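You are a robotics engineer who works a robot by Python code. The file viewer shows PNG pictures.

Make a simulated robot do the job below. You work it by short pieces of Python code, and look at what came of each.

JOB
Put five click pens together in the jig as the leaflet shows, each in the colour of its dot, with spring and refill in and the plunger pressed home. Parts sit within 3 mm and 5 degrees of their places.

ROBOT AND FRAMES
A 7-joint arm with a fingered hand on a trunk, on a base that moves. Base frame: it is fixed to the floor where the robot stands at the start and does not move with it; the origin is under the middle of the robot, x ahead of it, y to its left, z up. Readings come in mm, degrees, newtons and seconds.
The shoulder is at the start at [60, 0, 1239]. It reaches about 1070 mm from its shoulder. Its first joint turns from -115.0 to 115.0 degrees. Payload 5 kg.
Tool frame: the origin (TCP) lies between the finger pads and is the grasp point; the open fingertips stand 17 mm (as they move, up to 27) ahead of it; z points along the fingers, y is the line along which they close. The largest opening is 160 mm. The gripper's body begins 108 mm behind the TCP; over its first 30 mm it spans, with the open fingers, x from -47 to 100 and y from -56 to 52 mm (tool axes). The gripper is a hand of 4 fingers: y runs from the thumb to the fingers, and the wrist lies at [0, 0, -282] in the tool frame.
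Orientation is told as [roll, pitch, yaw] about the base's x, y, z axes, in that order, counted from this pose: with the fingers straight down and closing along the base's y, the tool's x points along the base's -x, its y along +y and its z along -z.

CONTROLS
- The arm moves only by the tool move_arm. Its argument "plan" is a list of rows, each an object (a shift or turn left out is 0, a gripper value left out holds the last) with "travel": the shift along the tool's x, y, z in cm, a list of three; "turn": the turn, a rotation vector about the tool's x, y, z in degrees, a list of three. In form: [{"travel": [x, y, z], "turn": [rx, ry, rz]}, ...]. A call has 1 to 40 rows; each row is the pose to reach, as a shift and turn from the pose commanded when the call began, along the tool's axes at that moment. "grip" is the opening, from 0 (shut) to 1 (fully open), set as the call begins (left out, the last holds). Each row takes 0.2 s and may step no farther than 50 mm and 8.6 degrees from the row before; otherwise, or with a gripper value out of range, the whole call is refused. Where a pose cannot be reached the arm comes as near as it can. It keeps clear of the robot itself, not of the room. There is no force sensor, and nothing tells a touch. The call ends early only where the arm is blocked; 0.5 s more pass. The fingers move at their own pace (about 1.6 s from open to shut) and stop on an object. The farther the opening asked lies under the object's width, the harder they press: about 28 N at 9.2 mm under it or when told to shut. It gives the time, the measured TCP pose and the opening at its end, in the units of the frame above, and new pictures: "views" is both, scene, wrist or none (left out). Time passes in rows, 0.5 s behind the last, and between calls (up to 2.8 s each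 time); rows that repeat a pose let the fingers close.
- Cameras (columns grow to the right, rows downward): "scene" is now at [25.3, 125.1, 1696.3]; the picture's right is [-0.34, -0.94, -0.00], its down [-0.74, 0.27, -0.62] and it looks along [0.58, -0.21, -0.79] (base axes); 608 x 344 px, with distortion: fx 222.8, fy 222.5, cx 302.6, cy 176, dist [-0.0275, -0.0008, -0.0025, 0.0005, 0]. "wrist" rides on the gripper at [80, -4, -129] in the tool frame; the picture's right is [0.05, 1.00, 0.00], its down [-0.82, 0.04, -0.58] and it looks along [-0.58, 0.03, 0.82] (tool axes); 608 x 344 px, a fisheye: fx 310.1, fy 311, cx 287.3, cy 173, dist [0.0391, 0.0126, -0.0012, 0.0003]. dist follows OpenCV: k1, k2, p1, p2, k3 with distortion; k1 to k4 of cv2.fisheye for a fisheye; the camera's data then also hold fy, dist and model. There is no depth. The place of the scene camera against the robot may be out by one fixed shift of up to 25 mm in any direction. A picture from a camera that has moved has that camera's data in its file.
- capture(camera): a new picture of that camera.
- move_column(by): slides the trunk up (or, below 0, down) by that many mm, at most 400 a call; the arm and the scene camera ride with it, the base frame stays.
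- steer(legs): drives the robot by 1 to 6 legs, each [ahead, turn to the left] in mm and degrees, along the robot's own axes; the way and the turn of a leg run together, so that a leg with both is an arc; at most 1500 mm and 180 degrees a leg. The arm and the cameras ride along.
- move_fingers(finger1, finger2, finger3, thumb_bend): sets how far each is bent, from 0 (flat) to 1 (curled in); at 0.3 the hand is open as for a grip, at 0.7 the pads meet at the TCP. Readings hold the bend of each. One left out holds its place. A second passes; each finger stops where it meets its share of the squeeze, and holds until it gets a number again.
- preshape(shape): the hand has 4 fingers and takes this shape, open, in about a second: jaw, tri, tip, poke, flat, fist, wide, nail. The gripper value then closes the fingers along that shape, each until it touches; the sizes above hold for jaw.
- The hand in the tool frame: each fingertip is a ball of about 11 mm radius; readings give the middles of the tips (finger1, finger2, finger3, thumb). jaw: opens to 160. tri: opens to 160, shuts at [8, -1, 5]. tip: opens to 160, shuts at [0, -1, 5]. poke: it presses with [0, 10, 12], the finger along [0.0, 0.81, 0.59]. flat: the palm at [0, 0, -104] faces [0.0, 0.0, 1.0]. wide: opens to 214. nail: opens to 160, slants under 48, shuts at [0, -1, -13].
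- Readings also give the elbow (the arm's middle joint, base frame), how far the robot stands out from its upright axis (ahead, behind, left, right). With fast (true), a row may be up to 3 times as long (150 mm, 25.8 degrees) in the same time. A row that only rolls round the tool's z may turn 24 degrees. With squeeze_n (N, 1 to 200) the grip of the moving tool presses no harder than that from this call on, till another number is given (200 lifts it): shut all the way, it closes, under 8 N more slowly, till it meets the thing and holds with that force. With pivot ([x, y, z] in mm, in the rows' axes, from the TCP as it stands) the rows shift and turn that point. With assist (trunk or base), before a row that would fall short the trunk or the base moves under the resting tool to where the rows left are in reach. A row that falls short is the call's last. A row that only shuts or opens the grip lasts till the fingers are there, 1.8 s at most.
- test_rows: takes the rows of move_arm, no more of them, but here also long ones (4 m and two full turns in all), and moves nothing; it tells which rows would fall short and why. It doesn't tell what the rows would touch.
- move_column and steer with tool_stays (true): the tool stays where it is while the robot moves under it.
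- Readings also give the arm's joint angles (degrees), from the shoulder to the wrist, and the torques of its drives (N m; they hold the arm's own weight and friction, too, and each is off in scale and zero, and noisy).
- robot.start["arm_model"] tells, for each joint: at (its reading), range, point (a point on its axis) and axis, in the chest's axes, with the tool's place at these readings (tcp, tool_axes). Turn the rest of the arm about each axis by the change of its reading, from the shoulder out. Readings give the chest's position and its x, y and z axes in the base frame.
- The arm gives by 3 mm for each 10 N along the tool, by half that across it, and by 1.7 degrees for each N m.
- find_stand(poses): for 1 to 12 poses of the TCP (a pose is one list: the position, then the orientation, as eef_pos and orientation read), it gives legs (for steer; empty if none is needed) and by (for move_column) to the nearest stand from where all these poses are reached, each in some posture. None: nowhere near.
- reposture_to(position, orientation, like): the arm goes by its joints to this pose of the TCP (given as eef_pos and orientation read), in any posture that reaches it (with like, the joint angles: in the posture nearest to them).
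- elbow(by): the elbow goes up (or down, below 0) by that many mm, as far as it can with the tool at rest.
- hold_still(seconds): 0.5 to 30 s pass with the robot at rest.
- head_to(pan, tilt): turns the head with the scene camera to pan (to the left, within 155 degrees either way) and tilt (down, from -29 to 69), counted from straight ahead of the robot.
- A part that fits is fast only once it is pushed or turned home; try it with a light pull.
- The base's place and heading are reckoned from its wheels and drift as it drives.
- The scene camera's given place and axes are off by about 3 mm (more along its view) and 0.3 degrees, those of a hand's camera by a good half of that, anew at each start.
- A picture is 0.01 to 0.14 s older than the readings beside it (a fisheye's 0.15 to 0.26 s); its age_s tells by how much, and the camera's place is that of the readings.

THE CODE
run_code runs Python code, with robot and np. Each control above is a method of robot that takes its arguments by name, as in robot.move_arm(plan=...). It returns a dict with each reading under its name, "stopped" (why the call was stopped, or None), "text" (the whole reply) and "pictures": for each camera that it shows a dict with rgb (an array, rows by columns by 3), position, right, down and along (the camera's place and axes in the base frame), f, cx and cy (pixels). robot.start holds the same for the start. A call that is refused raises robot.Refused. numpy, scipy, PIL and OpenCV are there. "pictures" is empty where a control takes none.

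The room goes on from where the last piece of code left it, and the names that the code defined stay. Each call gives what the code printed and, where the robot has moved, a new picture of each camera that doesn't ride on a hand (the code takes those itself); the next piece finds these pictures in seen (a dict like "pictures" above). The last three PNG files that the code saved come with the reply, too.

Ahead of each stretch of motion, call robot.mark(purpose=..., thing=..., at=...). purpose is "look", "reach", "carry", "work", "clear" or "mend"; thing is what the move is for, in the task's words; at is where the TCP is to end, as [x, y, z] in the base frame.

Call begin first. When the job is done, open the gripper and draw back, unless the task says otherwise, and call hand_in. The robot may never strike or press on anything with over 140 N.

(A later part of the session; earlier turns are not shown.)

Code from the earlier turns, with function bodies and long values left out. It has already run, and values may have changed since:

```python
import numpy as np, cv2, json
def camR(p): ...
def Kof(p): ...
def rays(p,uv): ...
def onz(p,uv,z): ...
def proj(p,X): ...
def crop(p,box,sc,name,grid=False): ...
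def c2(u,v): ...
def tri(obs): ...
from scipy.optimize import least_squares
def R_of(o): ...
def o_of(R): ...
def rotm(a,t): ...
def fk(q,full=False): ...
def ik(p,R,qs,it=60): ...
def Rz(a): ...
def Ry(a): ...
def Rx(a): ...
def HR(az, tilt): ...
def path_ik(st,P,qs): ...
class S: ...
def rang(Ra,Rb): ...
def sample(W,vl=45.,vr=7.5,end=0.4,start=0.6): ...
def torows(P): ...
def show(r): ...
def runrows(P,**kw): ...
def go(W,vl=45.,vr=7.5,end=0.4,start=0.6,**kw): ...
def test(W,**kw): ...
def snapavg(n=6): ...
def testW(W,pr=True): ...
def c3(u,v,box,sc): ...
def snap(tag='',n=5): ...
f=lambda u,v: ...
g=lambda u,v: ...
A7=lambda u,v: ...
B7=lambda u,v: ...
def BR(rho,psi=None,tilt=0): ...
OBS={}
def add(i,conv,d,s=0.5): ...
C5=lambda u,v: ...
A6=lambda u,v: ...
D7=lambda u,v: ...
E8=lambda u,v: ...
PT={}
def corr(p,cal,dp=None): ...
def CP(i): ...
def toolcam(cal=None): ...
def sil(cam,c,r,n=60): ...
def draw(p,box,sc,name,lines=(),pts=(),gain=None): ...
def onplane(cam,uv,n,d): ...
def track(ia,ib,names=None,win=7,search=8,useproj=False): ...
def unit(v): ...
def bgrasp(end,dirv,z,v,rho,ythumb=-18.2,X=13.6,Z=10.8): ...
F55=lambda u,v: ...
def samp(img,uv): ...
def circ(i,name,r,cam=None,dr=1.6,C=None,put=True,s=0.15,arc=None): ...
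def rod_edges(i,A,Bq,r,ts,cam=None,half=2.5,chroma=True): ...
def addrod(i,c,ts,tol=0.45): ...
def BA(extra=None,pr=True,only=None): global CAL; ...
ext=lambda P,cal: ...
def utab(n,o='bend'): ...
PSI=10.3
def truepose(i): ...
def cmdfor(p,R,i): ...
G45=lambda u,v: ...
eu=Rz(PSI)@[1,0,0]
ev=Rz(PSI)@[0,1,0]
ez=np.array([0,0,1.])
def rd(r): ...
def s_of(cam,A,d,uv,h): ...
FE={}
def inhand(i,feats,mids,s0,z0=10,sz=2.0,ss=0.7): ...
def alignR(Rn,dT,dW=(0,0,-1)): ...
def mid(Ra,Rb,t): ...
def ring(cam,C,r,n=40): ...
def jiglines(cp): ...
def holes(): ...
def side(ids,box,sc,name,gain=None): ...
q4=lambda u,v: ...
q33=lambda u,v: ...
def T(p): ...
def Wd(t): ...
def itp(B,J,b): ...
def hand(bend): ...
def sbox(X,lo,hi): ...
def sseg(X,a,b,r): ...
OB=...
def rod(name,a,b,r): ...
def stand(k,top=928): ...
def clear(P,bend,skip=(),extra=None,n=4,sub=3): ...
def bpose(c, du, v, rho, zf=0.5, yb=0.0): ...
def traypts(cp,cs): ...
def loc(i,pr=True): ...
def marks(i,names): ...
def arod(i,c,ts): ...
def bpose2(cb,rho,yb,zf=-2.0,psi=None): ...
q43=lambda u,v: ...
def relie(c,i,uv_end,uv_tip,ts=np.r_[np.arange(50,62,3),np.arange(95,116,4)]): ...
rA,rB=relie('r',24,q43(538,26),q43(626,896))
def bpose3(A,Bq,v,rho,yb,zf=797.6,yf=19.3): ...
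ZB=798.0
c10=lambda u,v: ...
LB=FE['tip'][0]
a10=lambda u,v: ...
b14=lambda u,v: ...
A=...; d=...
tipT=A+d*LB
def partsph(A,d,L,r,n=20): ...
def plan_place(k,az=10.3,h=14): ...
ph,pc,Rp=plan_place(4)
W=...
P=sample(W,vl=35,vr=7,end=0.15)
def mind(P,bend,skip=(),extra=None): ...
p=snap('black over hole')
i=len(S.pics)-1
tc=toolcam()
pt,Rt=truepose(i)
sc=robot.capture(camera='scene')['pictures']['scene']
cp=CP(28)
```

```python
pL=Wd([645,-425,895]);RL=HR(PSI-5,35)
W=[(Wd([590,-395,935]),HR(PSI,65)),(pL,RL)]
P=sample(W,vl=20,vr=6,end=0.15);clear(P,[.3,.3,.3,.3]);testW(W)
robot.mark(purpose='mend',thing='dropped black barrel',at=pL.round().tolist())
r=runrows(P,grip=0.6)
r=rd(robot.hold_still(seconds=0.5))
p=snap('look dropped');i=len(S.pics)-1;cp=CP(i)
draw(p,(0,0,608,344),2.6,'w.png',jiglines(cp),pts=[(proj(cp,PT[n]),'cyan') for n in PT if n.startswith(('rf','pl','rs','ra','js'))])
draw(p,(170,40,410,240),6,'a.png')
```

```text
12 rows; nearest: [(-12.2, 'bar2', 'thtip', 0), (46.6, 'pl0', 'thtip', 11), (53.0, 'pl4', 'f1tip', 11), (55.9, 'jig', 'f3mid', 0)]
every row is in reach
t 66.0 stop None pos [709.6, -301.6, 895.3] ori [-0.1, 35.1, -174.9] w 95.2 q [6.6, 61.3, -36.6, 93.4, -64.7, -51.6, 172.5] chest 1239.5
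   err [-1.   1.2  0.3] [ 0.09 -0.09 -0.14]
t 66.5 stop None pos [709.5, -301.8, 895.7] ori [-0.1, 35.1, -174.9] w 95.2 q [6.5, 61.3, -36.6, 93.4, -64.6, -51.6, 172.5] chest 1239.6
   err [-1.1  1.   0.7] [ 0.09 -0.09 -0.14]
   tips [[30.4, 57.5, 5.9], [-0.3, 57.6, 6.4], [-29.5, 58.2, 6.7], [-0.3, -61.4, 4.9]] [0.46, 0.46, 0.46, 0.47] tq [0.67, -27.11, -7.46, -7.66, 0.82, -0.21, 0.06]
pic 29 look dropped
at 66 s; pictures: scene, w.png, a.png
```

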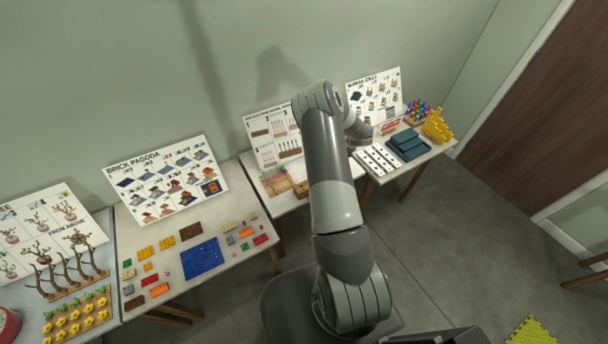

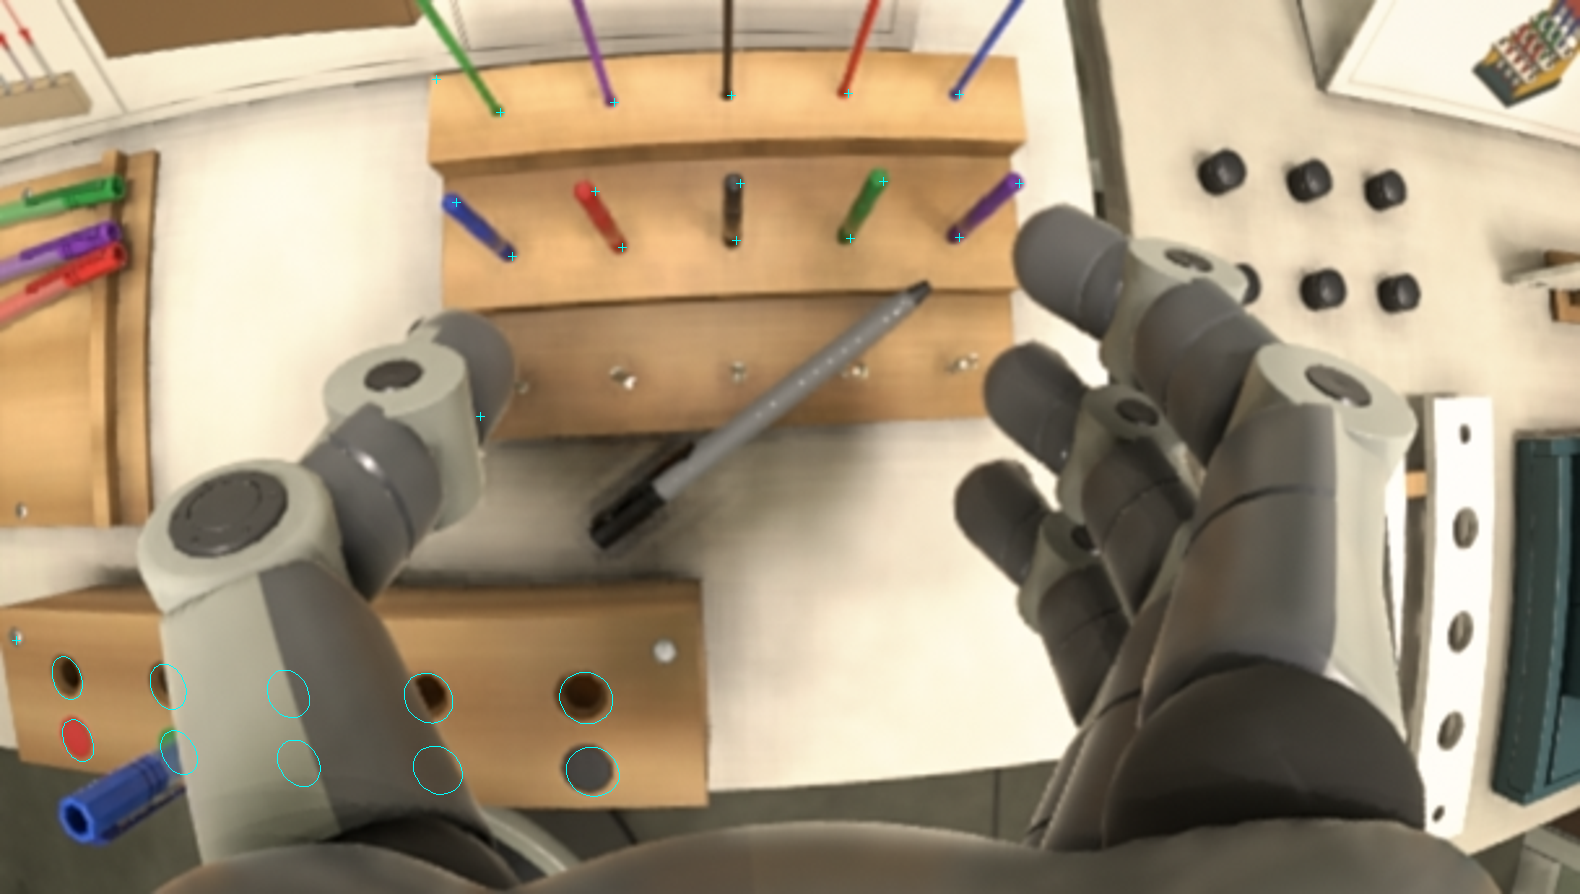

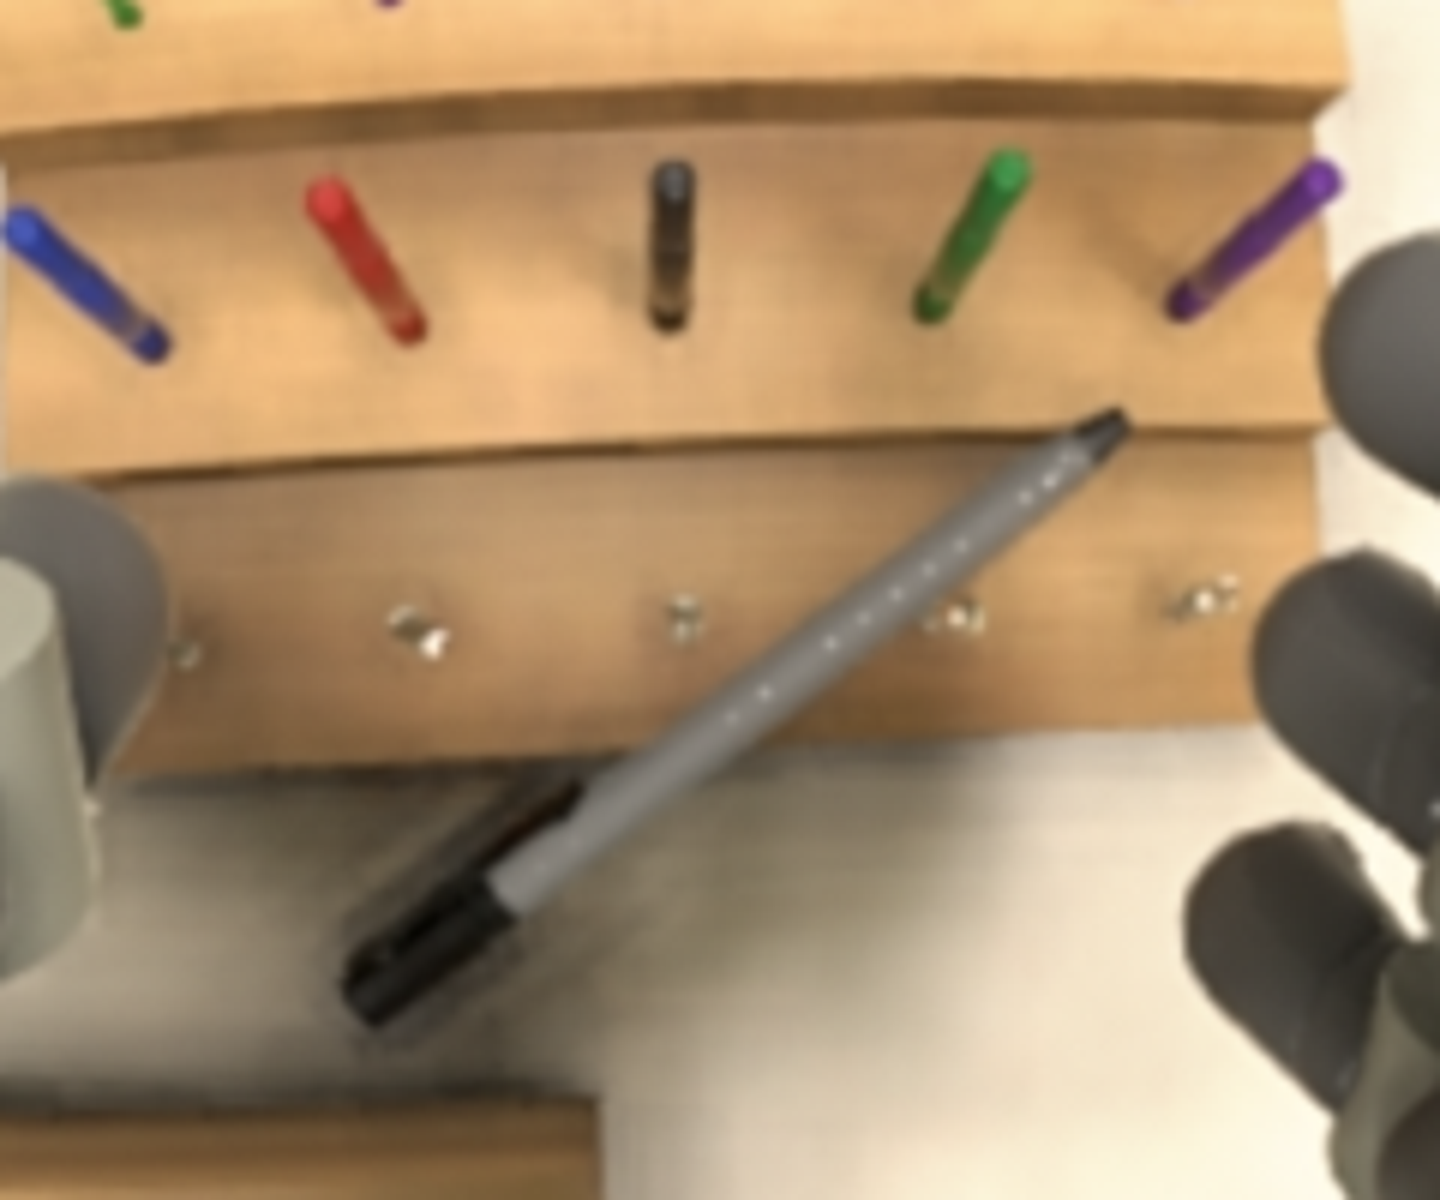

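```python
i=29
PT['h4']=PT['H4'].copy();PT['d4']=PT['H4']+PT['d0']-PT['h0'];PT['jscrewR']=onz(CP(i),[f(665,651)],PT['jscrewL'][2])[0]
marks(i,['d0','h0','h4','d4','jscrewR'])
g6=lambda u,v:c3(u,v,(170,40),6)
add(i,f,{'rf0b':(497,111),'rf1b':(611,101),'rf2b':(727,95),'rf3b':(845,93),'rf4b':(955,94),'jscrewL':(15,638),'trayBR':(158,153)},0.5)
add(i,g6,{'pl0b':(153,348),'pl1b':(409,329),'pl2b':(669,317),'pl3b':(930,307),'pl4b':(1183,305)},0.5)
i=28;marks(i,['d0','h0','d1'])
add(i,f,{'rf0t':(707,215),'rf1t':(796,218),'pl1b':(789,476),'rscrewL':(658,580),'trayFL':(29,597),'gtip':(167,415),'ptip':(137,446),'jscrewL':(135,585)},0.5)
for k in [k for k in OBS if k[1] in('pl1t',) and k[0]>3]: del OBS[k]
BA(ext,only=[28,29]);holes();PT['H4']=(PT['h4']+PT['d4']+PT['h0']-PT['d0'])/2
cp=CP(29)
for n in ['h0','h4','d4','jscrewR','rscrewL','pl0b','pl4b','rf0b','rf0t','trayFL','gtip']:print(n,T(PT[n]),S.sd[n])
print('collar',T(onz(cp,[g6(360,1003)],786.7)),'tip',T(onz(cp,[g6(1125,420)],802)))
print('step edge',T(onz(cp,[g6(300,462),g6(1000,433)],800)),'plate edge',T(onz(cp,[g6(300,768),g6(1000,733)],787.5)),'jig corner',T(onz(cp,[g6(603,1140)],836.7)),'table edge',T(onz(cp,[f(850,783)],781.5)))
print('springs',T(onz(cp,[g6(430,643),g6(684,628),g6(945,620),g6(1185,608)],787.5)))
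draw(S.pics[18],(190,205,320,305),11,'a.png',gain=0.6);draw(S.pics[29],(350,70,470,240),7,'b.png',gain=0.6)
```

```text
cal [-1.53  1.47 -2.21 -0.02 -0.04 -0.06] [0.51 0.44 0.76 0.1  0.07 0.11]
28 dp [0.06, -0.03, -0.22, 0.07, -0.01, -0.03] rms 0.24 []
29 dp [-0.43, -0.56, 0.49, 0.05, -0.04, 0.04] rms 0.15 []
h0 [ 568.46 -190.24  837.08] [0.55 0.63 0.68]
h4 [ 568.21 -374.25  837.01] [0.68 0.8  0.71]
d4 [ 546.3  -374.27  837.01] [0.71 0.83 0.71]
jscrewR [ 580.85 -398.63  840.  ] [ 79.86  12.91 300.  ]
rscrewL [ 649.02 -335.37  787.93] [0.83 0.73 1.16]
pl0b [ 698.98 -350.44  801.27] [0.74 0.73 1.11]
pl4b [ 699.12 -494.53  801.27] [0.94 1.08 1.12]
rf0b [ 742.36 -350.41  816.12] [0.85 0.72 1.2 ]
rf0t [ 742.23 -350.39  898.98] [0.94 0.7  0.89]
trayFL [614.94 -43.99 783.88] [0.59 1.08 1.  ]
gtip [745.08 -50.5  797.93] [0.7  1.04 0.9 ]
collar [[ 606.2  -373.76  786.7 ]] tip [[ 682.63 -484.56  802.  ]]
step edge [[ 681.74 -370.78  800.  ]
 [ 681.51 -467.16  800.  ]] plate edge [[ 640.13 -366.93  787.5 ]
 [ 640.5  -467.18  787.5 ]] jig corner [[ 594.35 -409.53  836.7 ]] table edge [[ 513.39 -455.72  781.5 ]]
springs [[ 656.94 -386.45  787.5 ]
 [ 657.34 -422.65  787.5 ]
 [ 656.97 -460.01  787.5 ]
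 [ 657.55 -495.74  787.5 ]]
at 66 s; pictures: a.png, b.png
```

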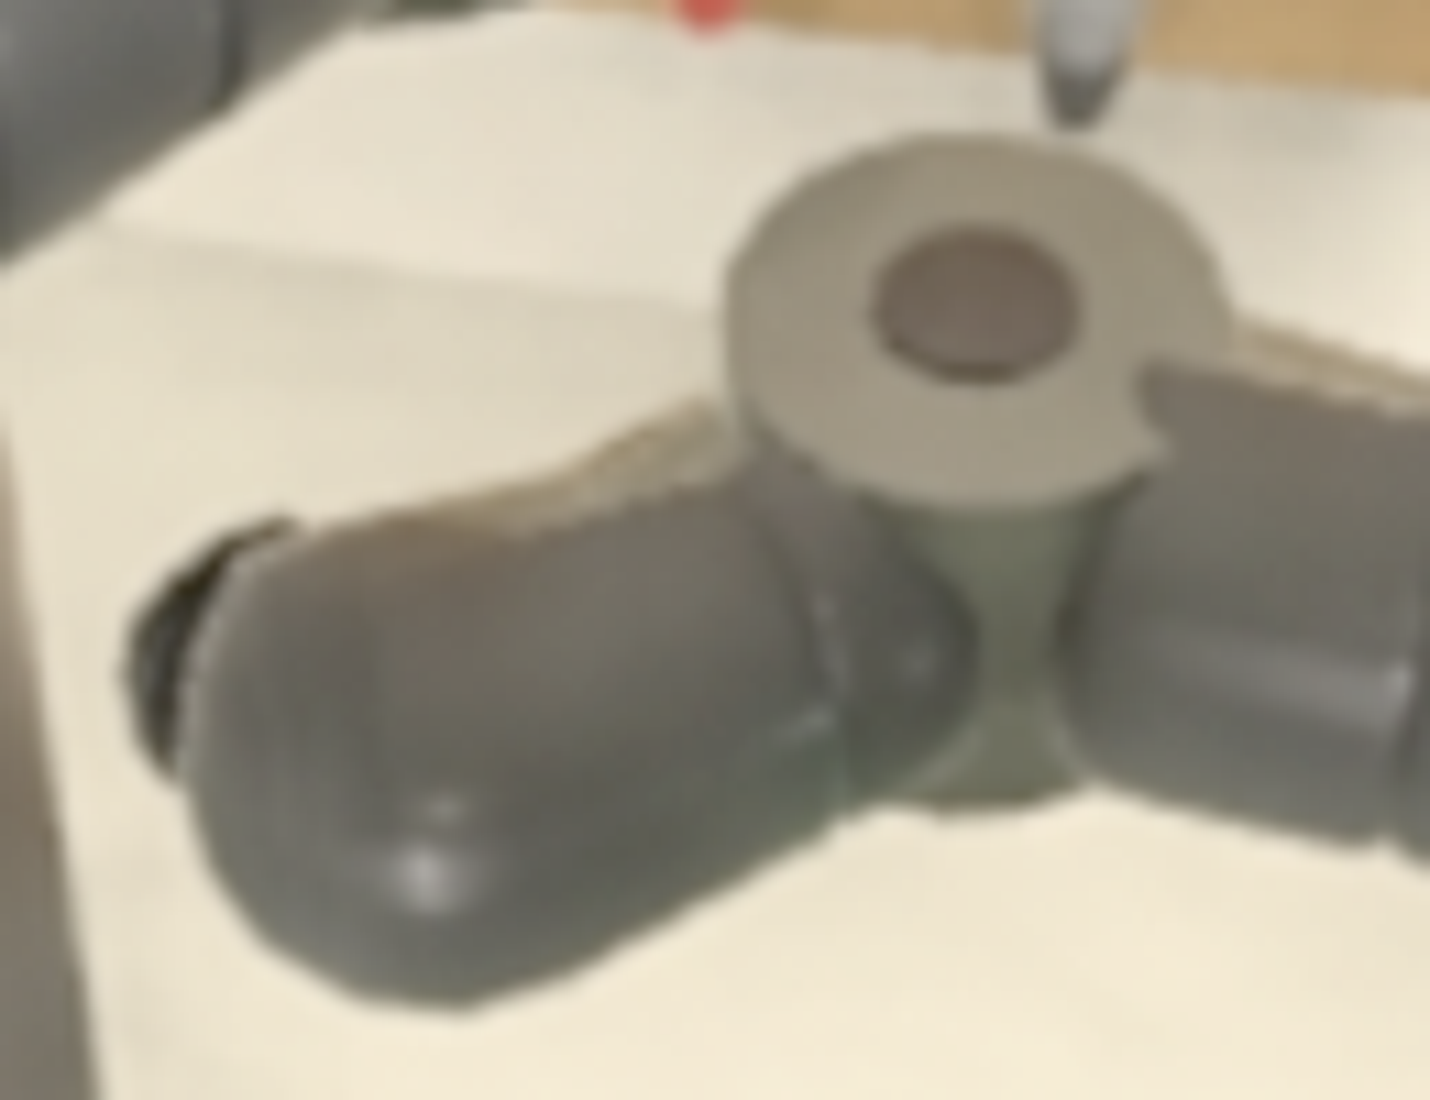

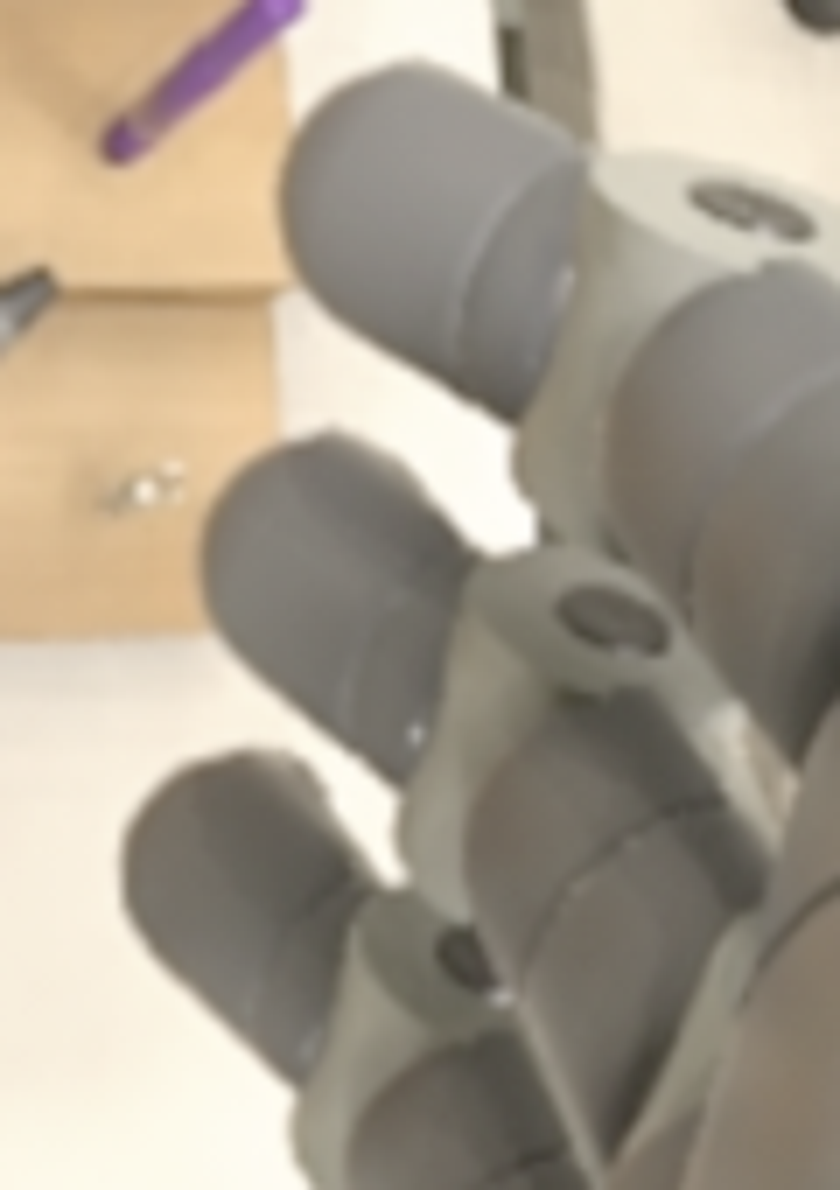

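```python
tc=toolcam();n11=lambda u,v:c3(u,v,(190,205),11)
ball=np.array([-25.0,-52.8]);dip=onplane(tc,[n11(975,305)],[1,0,0],-19)[0][1:];t=unit(ball-dip);nb=np.array([t[1],-t[0]]);print(dip,t,nb,np.linalg.norm(ball-dip))
for nm,uv,xs in [('nail front',(125,670),(-28,-30,-32)),('nail corner near',(285,520),(-22,-24,-26)),('nail corner far',(180,780),(-34,-36)),('pad front',(190,760),(-30,)),('pad low',(440,1012),(-30,-33))]:
    for x in xs:
        q=onplane(tc,[n11(*uv)],[1,0,0],x)[0][1:]-ball;print(nm,x,'along',round(q@t,1),'back',round(q@nb,1))
draw(S.pics[18],(190,205,320,305),8,'a.png',[(sil(tc,[-30,*ball],10.4),'cyan')],gain=0.6)
draw(S.pics[26],(235,110,350,185),12,'b.png',gain=0.6)
```

```text
[ -4.55 -36.54] [-0.78 -0.62] [-0.62  0.78] 26.126771136649037
nail front -28 along 8.4 back 9.6
nail front -30 along 7.9 back 11.2
nail front -32 along 7.4 back 12.7
nail corner near -22 along 1.2 back 8.1
nail corner near -24 along 0.5 back 9.7
nail corner near -26 along -0.1 back 11.3
nail corner far -34 along 7.7 back 8.0
nail corner far -36 along 7.2 back 9.4
pad front -30 along 7.8 back 5.7
pad low -30 along 5.6 back -9.7
pad low -33 along 4.8 back -7.9
at 66 s; pictures: a.png, b.png
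```

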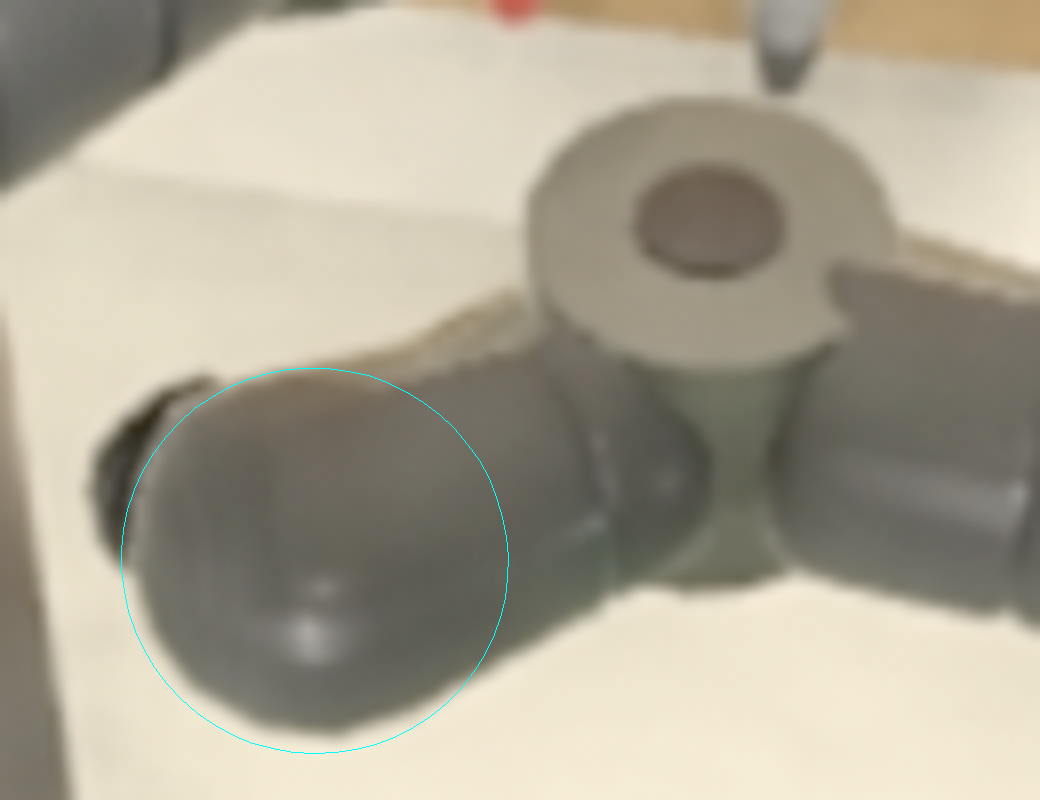

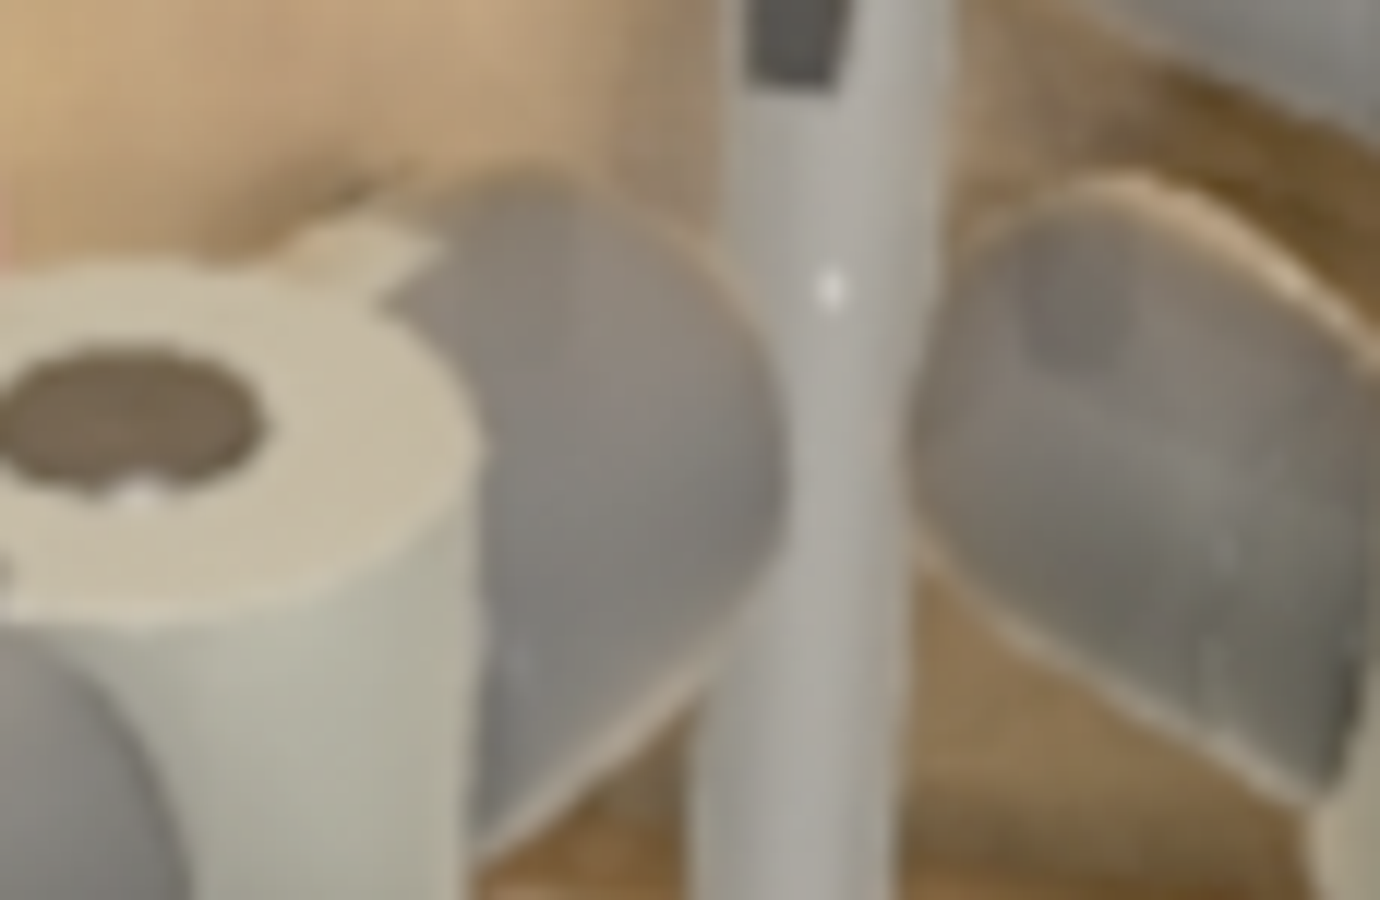

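```python
robot.mark(purpose='mend',thing='dropped black barrel',at=Wd([655,-445,805]).round().tolist())
r=rd(robot.move_fingers(finger1=1.0,finger2=0.745,finger3=1.0,thumb_bend=0.595))
```

```text
t 67.7 stop None pos [709.4, -301.8, 895.6] ori [-0.1, 35.1, -174.9] w 68.0 q [6.6, 61.4, -36.6, 93.4, -64.6, -51.7, 172.5] chest 1239.6
   err [-1.2  1.   0.6] [ 0.09 -0.09 -0.14]
   tips [[30.2, 40.5, 5.8], [0.2, 40.4, 6.1], [-30.9, 39.8, 6.3], [-0.4, -37.0, 3.8]] [0.56, 0.55, 0.56, 0.58] tq [0.59, -27.57, -7.64, -7.02, 0.66, -0.2, 0.06]
at 68 s; pictures: scene
```

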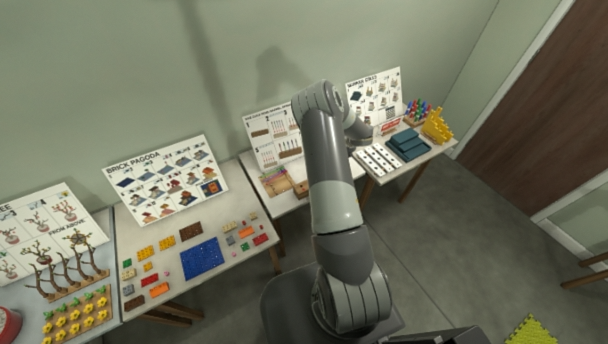

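```python
cp=CP(29)
dA=onz(cp,[g6(360,1003)],786.7)[0];dB=onz(cp,[g6(1125,420)],802)[0]
ex=unit((dB-dA)*[1,1,0]);nn=np.array([-ex[1],ex[0],0])
def RB(ex,rho):
    nn=np.array([-ex[1],ex[0],0]);y=-nn*np.cos(np.radians(rho))-ez*np.sin(np.radians(rho));return np.array([ex,y,np.cross(ex,y)]).T
Rg=RB(ex,17);print(Rg.round(2),np.linalg.norm(dB-dA))
def sl(X): return np.array([(X-dA)@ex,(X-dA)@nn,X[2]]).round(1)
for k,(u,v) in enumerate([(657,-386.5),(657.2,-422.6),(657.1,-458.8),(657.3,-495)]):
    print(k+1,sl(Wd([u,v,812])));rod('sp%d'%(k+1),(u,v,787),(u,v,809),2.8)
rod('sp0',(657,-350.4,787),(657,-350.4,809),2.8)
for k in range(5):
    v=-350.4-36.05*k;rod('rf%d'%k,(742.3,v,815),(742.3,v,898),1.7);rod('pl%d'%k,(699,v,800),(699,v,855),3.4)
OB['rack2']=lambda X:sbox(X,(681.5,-520,781),(764,-327,801))
cb=dA+(dB-dA)*85/136.4
pg=cb-Rg@np.array([0,-15.5,5.]);print(T(cb),T(pg))
S.off=np.array([-1.3,0.8,0.3])
S_=S.p,S.R;S.p,S.R=pg+[0,0,45]-S.off,Rg;clear([(pg-S.off,Rg)],[1,.745,1,.6],n=8,sub=10);S.p,S.R=S_
W=[(pg+[0,0,70]-S.off,mid(S.R,Rg,0.9)),(pg+[0,0,42]-S.off,Rg)]
P=sample(W,vl=12,vr=4.5,end=0.2);clear(P,[.56,.56,.56,.58]);clear(P,[1,.745,1,.6]);testW(W+[(pg,Rg)])
```

```text
[[ 0.71 -0.68  0.21]
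 [-0.71 -0.68  0.21]
 [ 0.   -0.29 -0.96]] 135.4682010686795
1 [ 39.3  34.6 812. ]
2 [ 69.2  14.2 812. ]
3 [ 98.9  -6.4 812. ]
4 [128.8 -26.8 812. ]
[ 653.83 -442.81  796.23] [ 640.42 -452.05  796.48]
1 rows; nearest: [(-1.4, 'rack1', 'f2tip', 0), (-0.6, 'sp2', 'thtip', 0), (1.5, 'rack2', 'thtip', 0), (4.3, 'table', 'f2tip', 0), (5.3, 'sp3', 'f2tip', 0), (5.7, 'pl2', 'thprox', 0), (12.8, 'sp4', 'f1mid', 0), (19.7, 'pl3', 'thmid', 0)]
16 rows; nearest: [(11.3, 'pl2', 'thtip', 15), (17.8, 'sp4', 'f1tip', 15), (22.4, 'pl3', 'thtip', 15), (24.6, 'sp2', 'thtip', 15)]
16 rows; nearest: [(13.9, 'pl2', 'thmid', 15), (21.6, 'sp3', 'f2tip', 15), (22.9, 'pl3', 'thtip', 15), (23.1, 'sp2', 'thtip', 15)]
would fall short: row 1, 2, 3 (row 1: joint 7 at its end (1 is at the shoulder); short by 38.0 mm and 50.0 degrees; another posture of the arm reaches the last pose; with assist the robot looks for a place from which the rows are in reach)
at 68 s; pictures: scene
```

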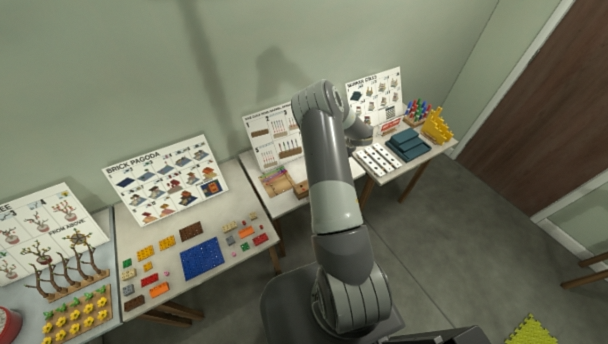

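```python
qs=np.array(S.last['joint angles']);ch=np.array(S.last['chest position'])
ph=pg+[0,0,100]
for seed in ([20,60,-10,90,0,30,80],[30,60,10,90,0,30,80],[10,60,-30,90,30,40,80],[40,65,20,90,-30,30,100],[45,70,30,90,-60,-20,150]):
    q,e,s=ik(ph-ch,Rg,seed);print(q.round(),round(e,1),round(s,2))
q,e,s=ik(ph-ch,Rg,[20,60,-10,90,0,30,80])
for t in np.linspace(0,1,9):
    p_,R_=fk(qs*(1-t)+q*t);print(T(p_+ch).round(),R_[:,2].round(2),R_[:,0].round(2))
for Wt in ([(S.p+[0,0,30],HR(20,10)),(ph,Rg)],[(S.p+[0,0,30],HR(30,5)),(ph,HR(0,-5)),(ph,Rg)],[(S.p+[0,0,30],RB(Wd([1,0,0]),25)),(ph,Rg)],[(S.p+[0,0,30],HR(40,35)),(S.p+[0,0,30],HR(40,0)),(ph,Rg)]):
    testW(Wt)
```

```text
[33. 65. -0. 61.  5. 61. 72.] 0.0 0.26
[36. 65.  6. 61. -1. 60. 76.] 0.0 0.26
[ 24.  66. -17.  61.  22.  66.  62.] 0.0 0.27
[ 45.  68.  24.  61. -22.  59.  87.] 0.0 0.26
[ 12.  73. -45.  61. -90. -79. 172.] 102.6 0.27
[ 643. -424.  896.] [ 0.57  0.05 -0.82] [0.82 0.07 0.57]
[ 670. -490.  909.] [ 0.65 -0.15 -0.75] [0.76 0.03 0.65]
[ 672. -548.  918.] [ 0.63 -0.33 -0.7 ] [ 0.74 -0.04  0.68]
[ 655. -589.  918.] [ 0.54 -0.46 -0.7 ] [ 0.73 -0.15  0.66]
[ 629. -606.  906.] [ 0.41 -0.51 -0.75] [ 0.74 -0.3   0.6 ]
[ 607. -596.  888.] [ 0.28 -0.46 -0.84] [ 0.73 -0.47  0.5 ]
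[ 599. -562.  873.] [ 0.19 -0.31 -0.93] [ 0.71 -0.61  0.35]
[ 611. -510.  872.] [ 0.16 -0.07 -0.98] [ 0.7  -0.7   0.17]
[ 640. -452.  896.] [ 0.21  0.21 -0.96] [ 0.71 -0.71  0.  ]
would fall short: row 1, 2 (row 1: joint 7 at its end (1 is at the shoulder); short by 28.0 mm and 27.0 degrees; another posture of the arm reaches the last pose; with assist the robot looks for a place from which the rows are in reach)
would fall short: row 1, 2, 3 (row 1: joint 7 at its end (1 is at the shoulder); short by 28.0 mm and 36.0 degrees; another posture of the arm reaches the last pose; with assist the robot looks for a place from which the rows are in reach)
would fall short: row 1, 2 (row 1: joint 7 at its end (1 is at the shoulder); short by 29.0 mm and 43.0 degrees; another posture of the arm reaches the last pose; with assist the robot looks for a place from which the rows are in reach)
would fall short: row 2, 3 (row 2: joint 7 at its end (1 is at the shoulder); short by 0.0 mm and 32.0 degrees; another posture of the arm reaches the last pose; with assist the robot looks for a place from which the rows are in reach)
at 68 s; pictures: scene
```

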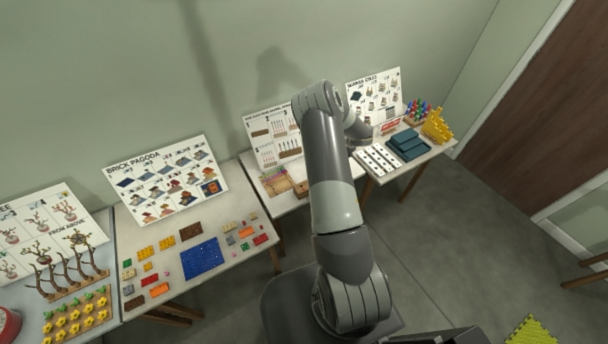

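```python
def wristpath(qa,qb,pfun,n=24,wfun=None):
    ch=np.array(S.last['chest position']);q=np.array(qa,float);out=[]
    e0=S.p-(fk(qa)[0]+ch);dR0=S.R@fk(qa)[1].T
    for t in np.linspace(0,1,n+1)[1:]:
        qq=np.array(qa)*(1-t)+np.array(qb)*t
        if wfun: qq=wfun(t,qq)
        tgt=pfun(t)-e0*(1-t)
        def r(x): z=qq.copy();z[[0,1,3]]=x;return fk(z)[0]+ch-tgt
        qq[[0,1,3]]=least_squares(r,q[[0,1,3]]).x;q=qq
        out.append((pfun(t),mid(dR0,np.eye(3),t)@fk(q)[1]))
    return out
ph=pg+[0,0,42]-S.off
for seed in ([20,60,-10,90,0,30,80],[24,66,-17,61,22,66,62],[15,66,-30,61,35,70,55]):
    qb,e,s=ik(ph-ch,Rg,seed)
    pf=lambda t:S.p*(1-t)+ph*t+np.array([-10,0,55])*np.sin(np.pi*t)
    P=wristpath(qs,qb,pf,n=22)
    print(qb.round(),max(rang(a[1],b[1]) for a,b in zip(P[:-1],P[1:])),sum(rang(a[1],b[1]) for a,b in zip(P[:-1],P[1:])));testW(P+[(pg,Rg)]);clear(P,[.56,.56,.56,.58]);clear(P,[1,.745,1,.6])
```

```text
[34. 72.  1. 57.  6. 58. 73.] 6.360098281156251 81.5246461911935
every row is in reach
22 rows; nearest: [(11.3, 'pl2', 'thtip', 21), (17.8, 'sp4', 'f1tip', 21), (22.4, 'pl3', 'thtip', 21), (24.6, 'sp2', 'thtip', 21)]
22 rows; nearest: [(13.9, 'pl2', 'thmid', 21), (21.6, 'sp3', 'f2tip', 21), (22.9, 'pl3', 'thtip', 21), (23.1, 'sp2', 'thtip', 21)]
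[ 25.  73. -16.  57.  24.  63.  62.] 6.5404199813906825 88.60797203577962
every row is in reach
22 rows; nearest: [(11.3, 'pl2', 'thtip', 21), (17.8, 'sp4', 'f1tip', 21), (22.4, 'pl3', 'thtip', 21), (24.6, 'sp2', 'thtip', 21)]
22 rows; nearest: [(13.9, 'pl2', 'thmid', 21), (21.6, 'sp3', 'f2tip', 21), (22.9, 'pl3', 'thtip', 21), (23.1, 'sp2', 'thtip', 21)]
[ 20.  75. -29.  57.  36.  68.  56.] 6.71099526647794 94.63706885100368
every row is in reach
22 rows; nearest: [(11.3, 'pl2', 'thtip', 21), (17.8, 'sp4', 'f1tip', 21), (22.4, 'pl3', 'thtip', 21), (24.6, 'sp2', 'thtip', 21)]
22 rows; nearest: [(13.9, 'pl2', 'thmid', 21), (21.6, 'sp3', 'f2tip', 21), (22.9, 'pl3', 'thtip', 21), (23.1, 'sp2', 'thtip', 21)]
at 68 s; pictures: scene
```

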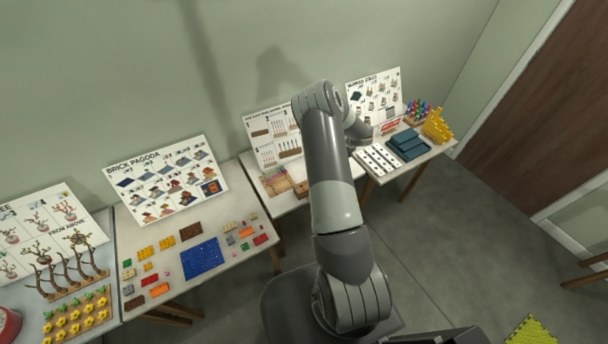

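```python
ph=pg+[0,0,48]-S.off-6*nn
qb,e,s=ik(ph-ch,Rg,[24,66,-17,61,22,66,62])
pf=lambda t:S.p*(1-t)+ph*t+np.array([-10,0,55])*np.sin(np.pi*t)
P=wristpath(qs,qb,pf,n=20);P=P+[P[-1]]
assert mind(P,[.56,.56,.56,.58])>12 and mind(P,[1,.745,1,.6])>12
rr=testW(P);assert 'every row' in rr['text']
r=rd(runrows(P))
p=snap('hover dropped');draw(p,(0,0,608,344),2.6,'w.png')
```

```text
every row is in reach
t 72.4 stop None pos [705.7, -335.1, 842.2] ori [-17.0, -0.3, 134.9] w 31.0 q [46.1, 73.3, 25.4, 58.6, -25.0, 56.7, 87.9] chest 1239.5
   err [-2.3  0.2 -2. ] [0.21 0.21 0.  ]
t 72.4 stop None pos [705.7, -335.1, 842.2] ori [-17.0, -0.3, 134.9] w 31.0 q [46.1, 73.3, 25.4, 58.6, -25.0, 56.7, 87.9] chest 1239.5
   err [-2.3  0.2 -2. ] [0.21 0.21 0.  ]
   tips [[29.9, -22.3, -28.1], [0.4, 2.1, 1.7], [-29.3, -22.4, -28.3], [0.2, -34.9, 4.6]] [0.89, 0.74, 0.89, 0.59] tq [1.77, -32.75, 4.88, -9.85, 0.51, -0.25, 0.09]
pic 30 hover dropped
at 72 s; pictures: scene, w.png
```

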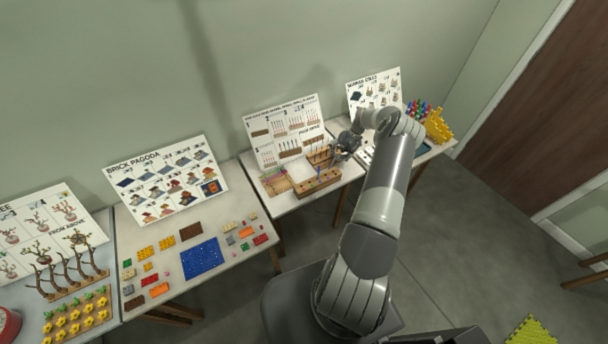

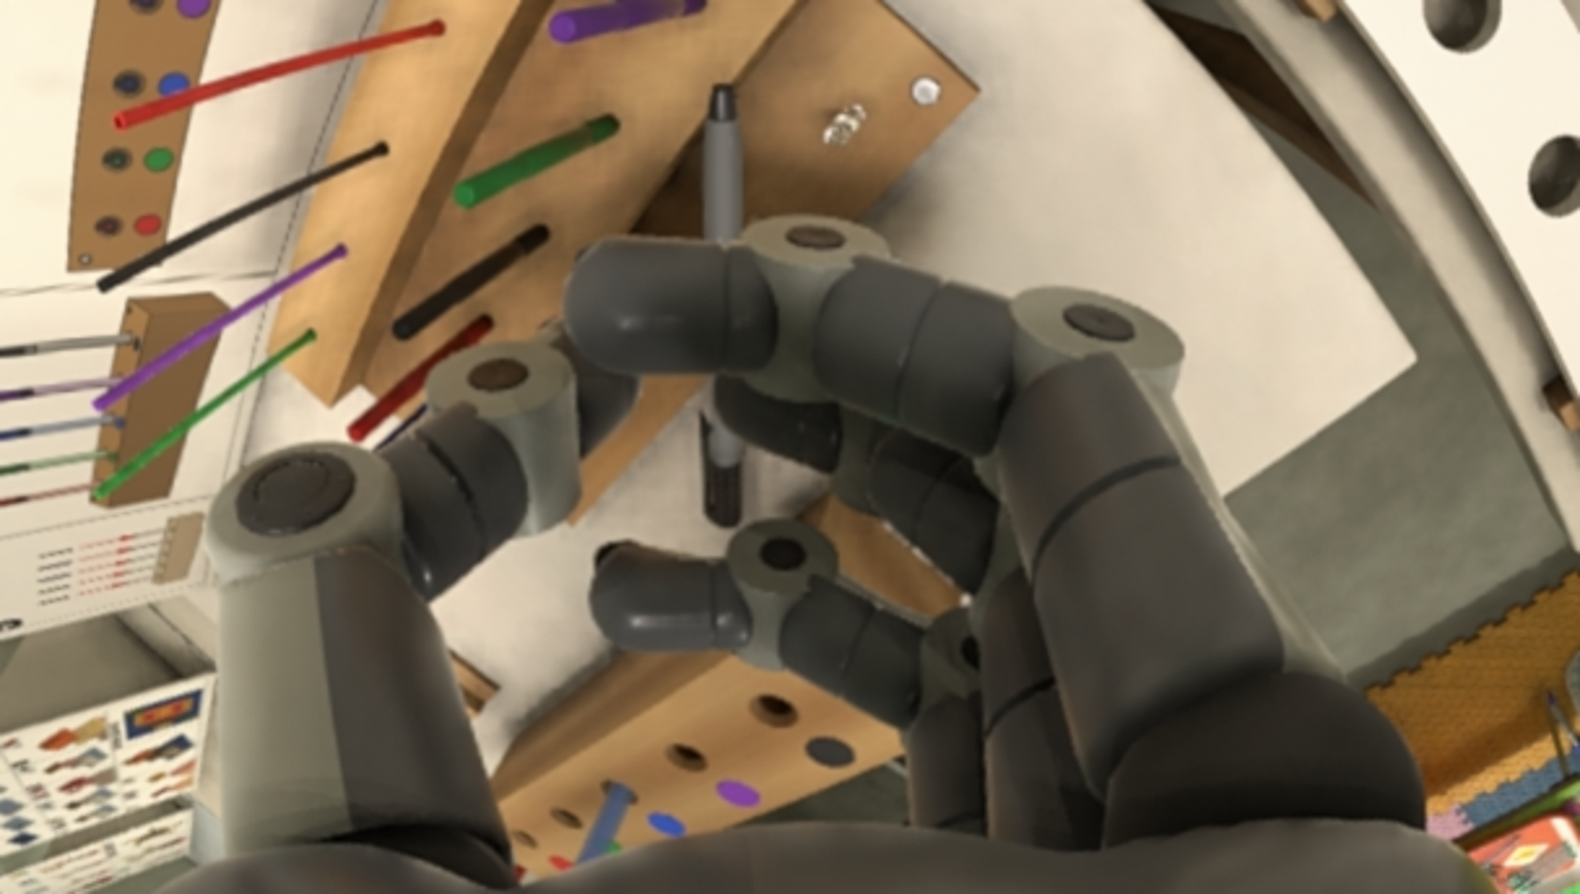

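```python
r=rd(robot.hold_still(seconds=0.5))
p=snap('hover dropped rest');i=len(S.pics)-1;cp=CP(i)
draw(p,(0,0,608,344),2.6,'w.png',jiglines(cp)+[(proj(cp,np.linspace(dA,dB,10)),'yellow')],pts=[(proj(cp,PT[n]),'cyan') for n in PT if n.startswith(('rf','pl','rs','ra','js'))])
draw(p,(200,0,400,70),7,'a.png')
```

```text
t 72.9 stop None pos [705.7, -335.3, 842.4] ori [-17.0, -0.3, 134.9] w 34.4 q [46.2, 73.2, 25.4, 58.6, -25.0, 56.6, 88.0] chest 1239.5
   err [-2.3 -0.  -1.8] [0.21 0.21 0.  ]
   tips [[29.8, -25.7, -34.0], [0.4, 2.1, 1.7], [-30.1, -26.2, -34.1], [0.2, -34.9, 4.6]] [0.92, 0.74, 0.92, 0.59] tq [0.47, -32.75, 5.19, -9.71, 0.48, 0.02, 0.1]
pic 31 hover dropped rest
at 73 s; pictures: scene, w.png, a.png
```

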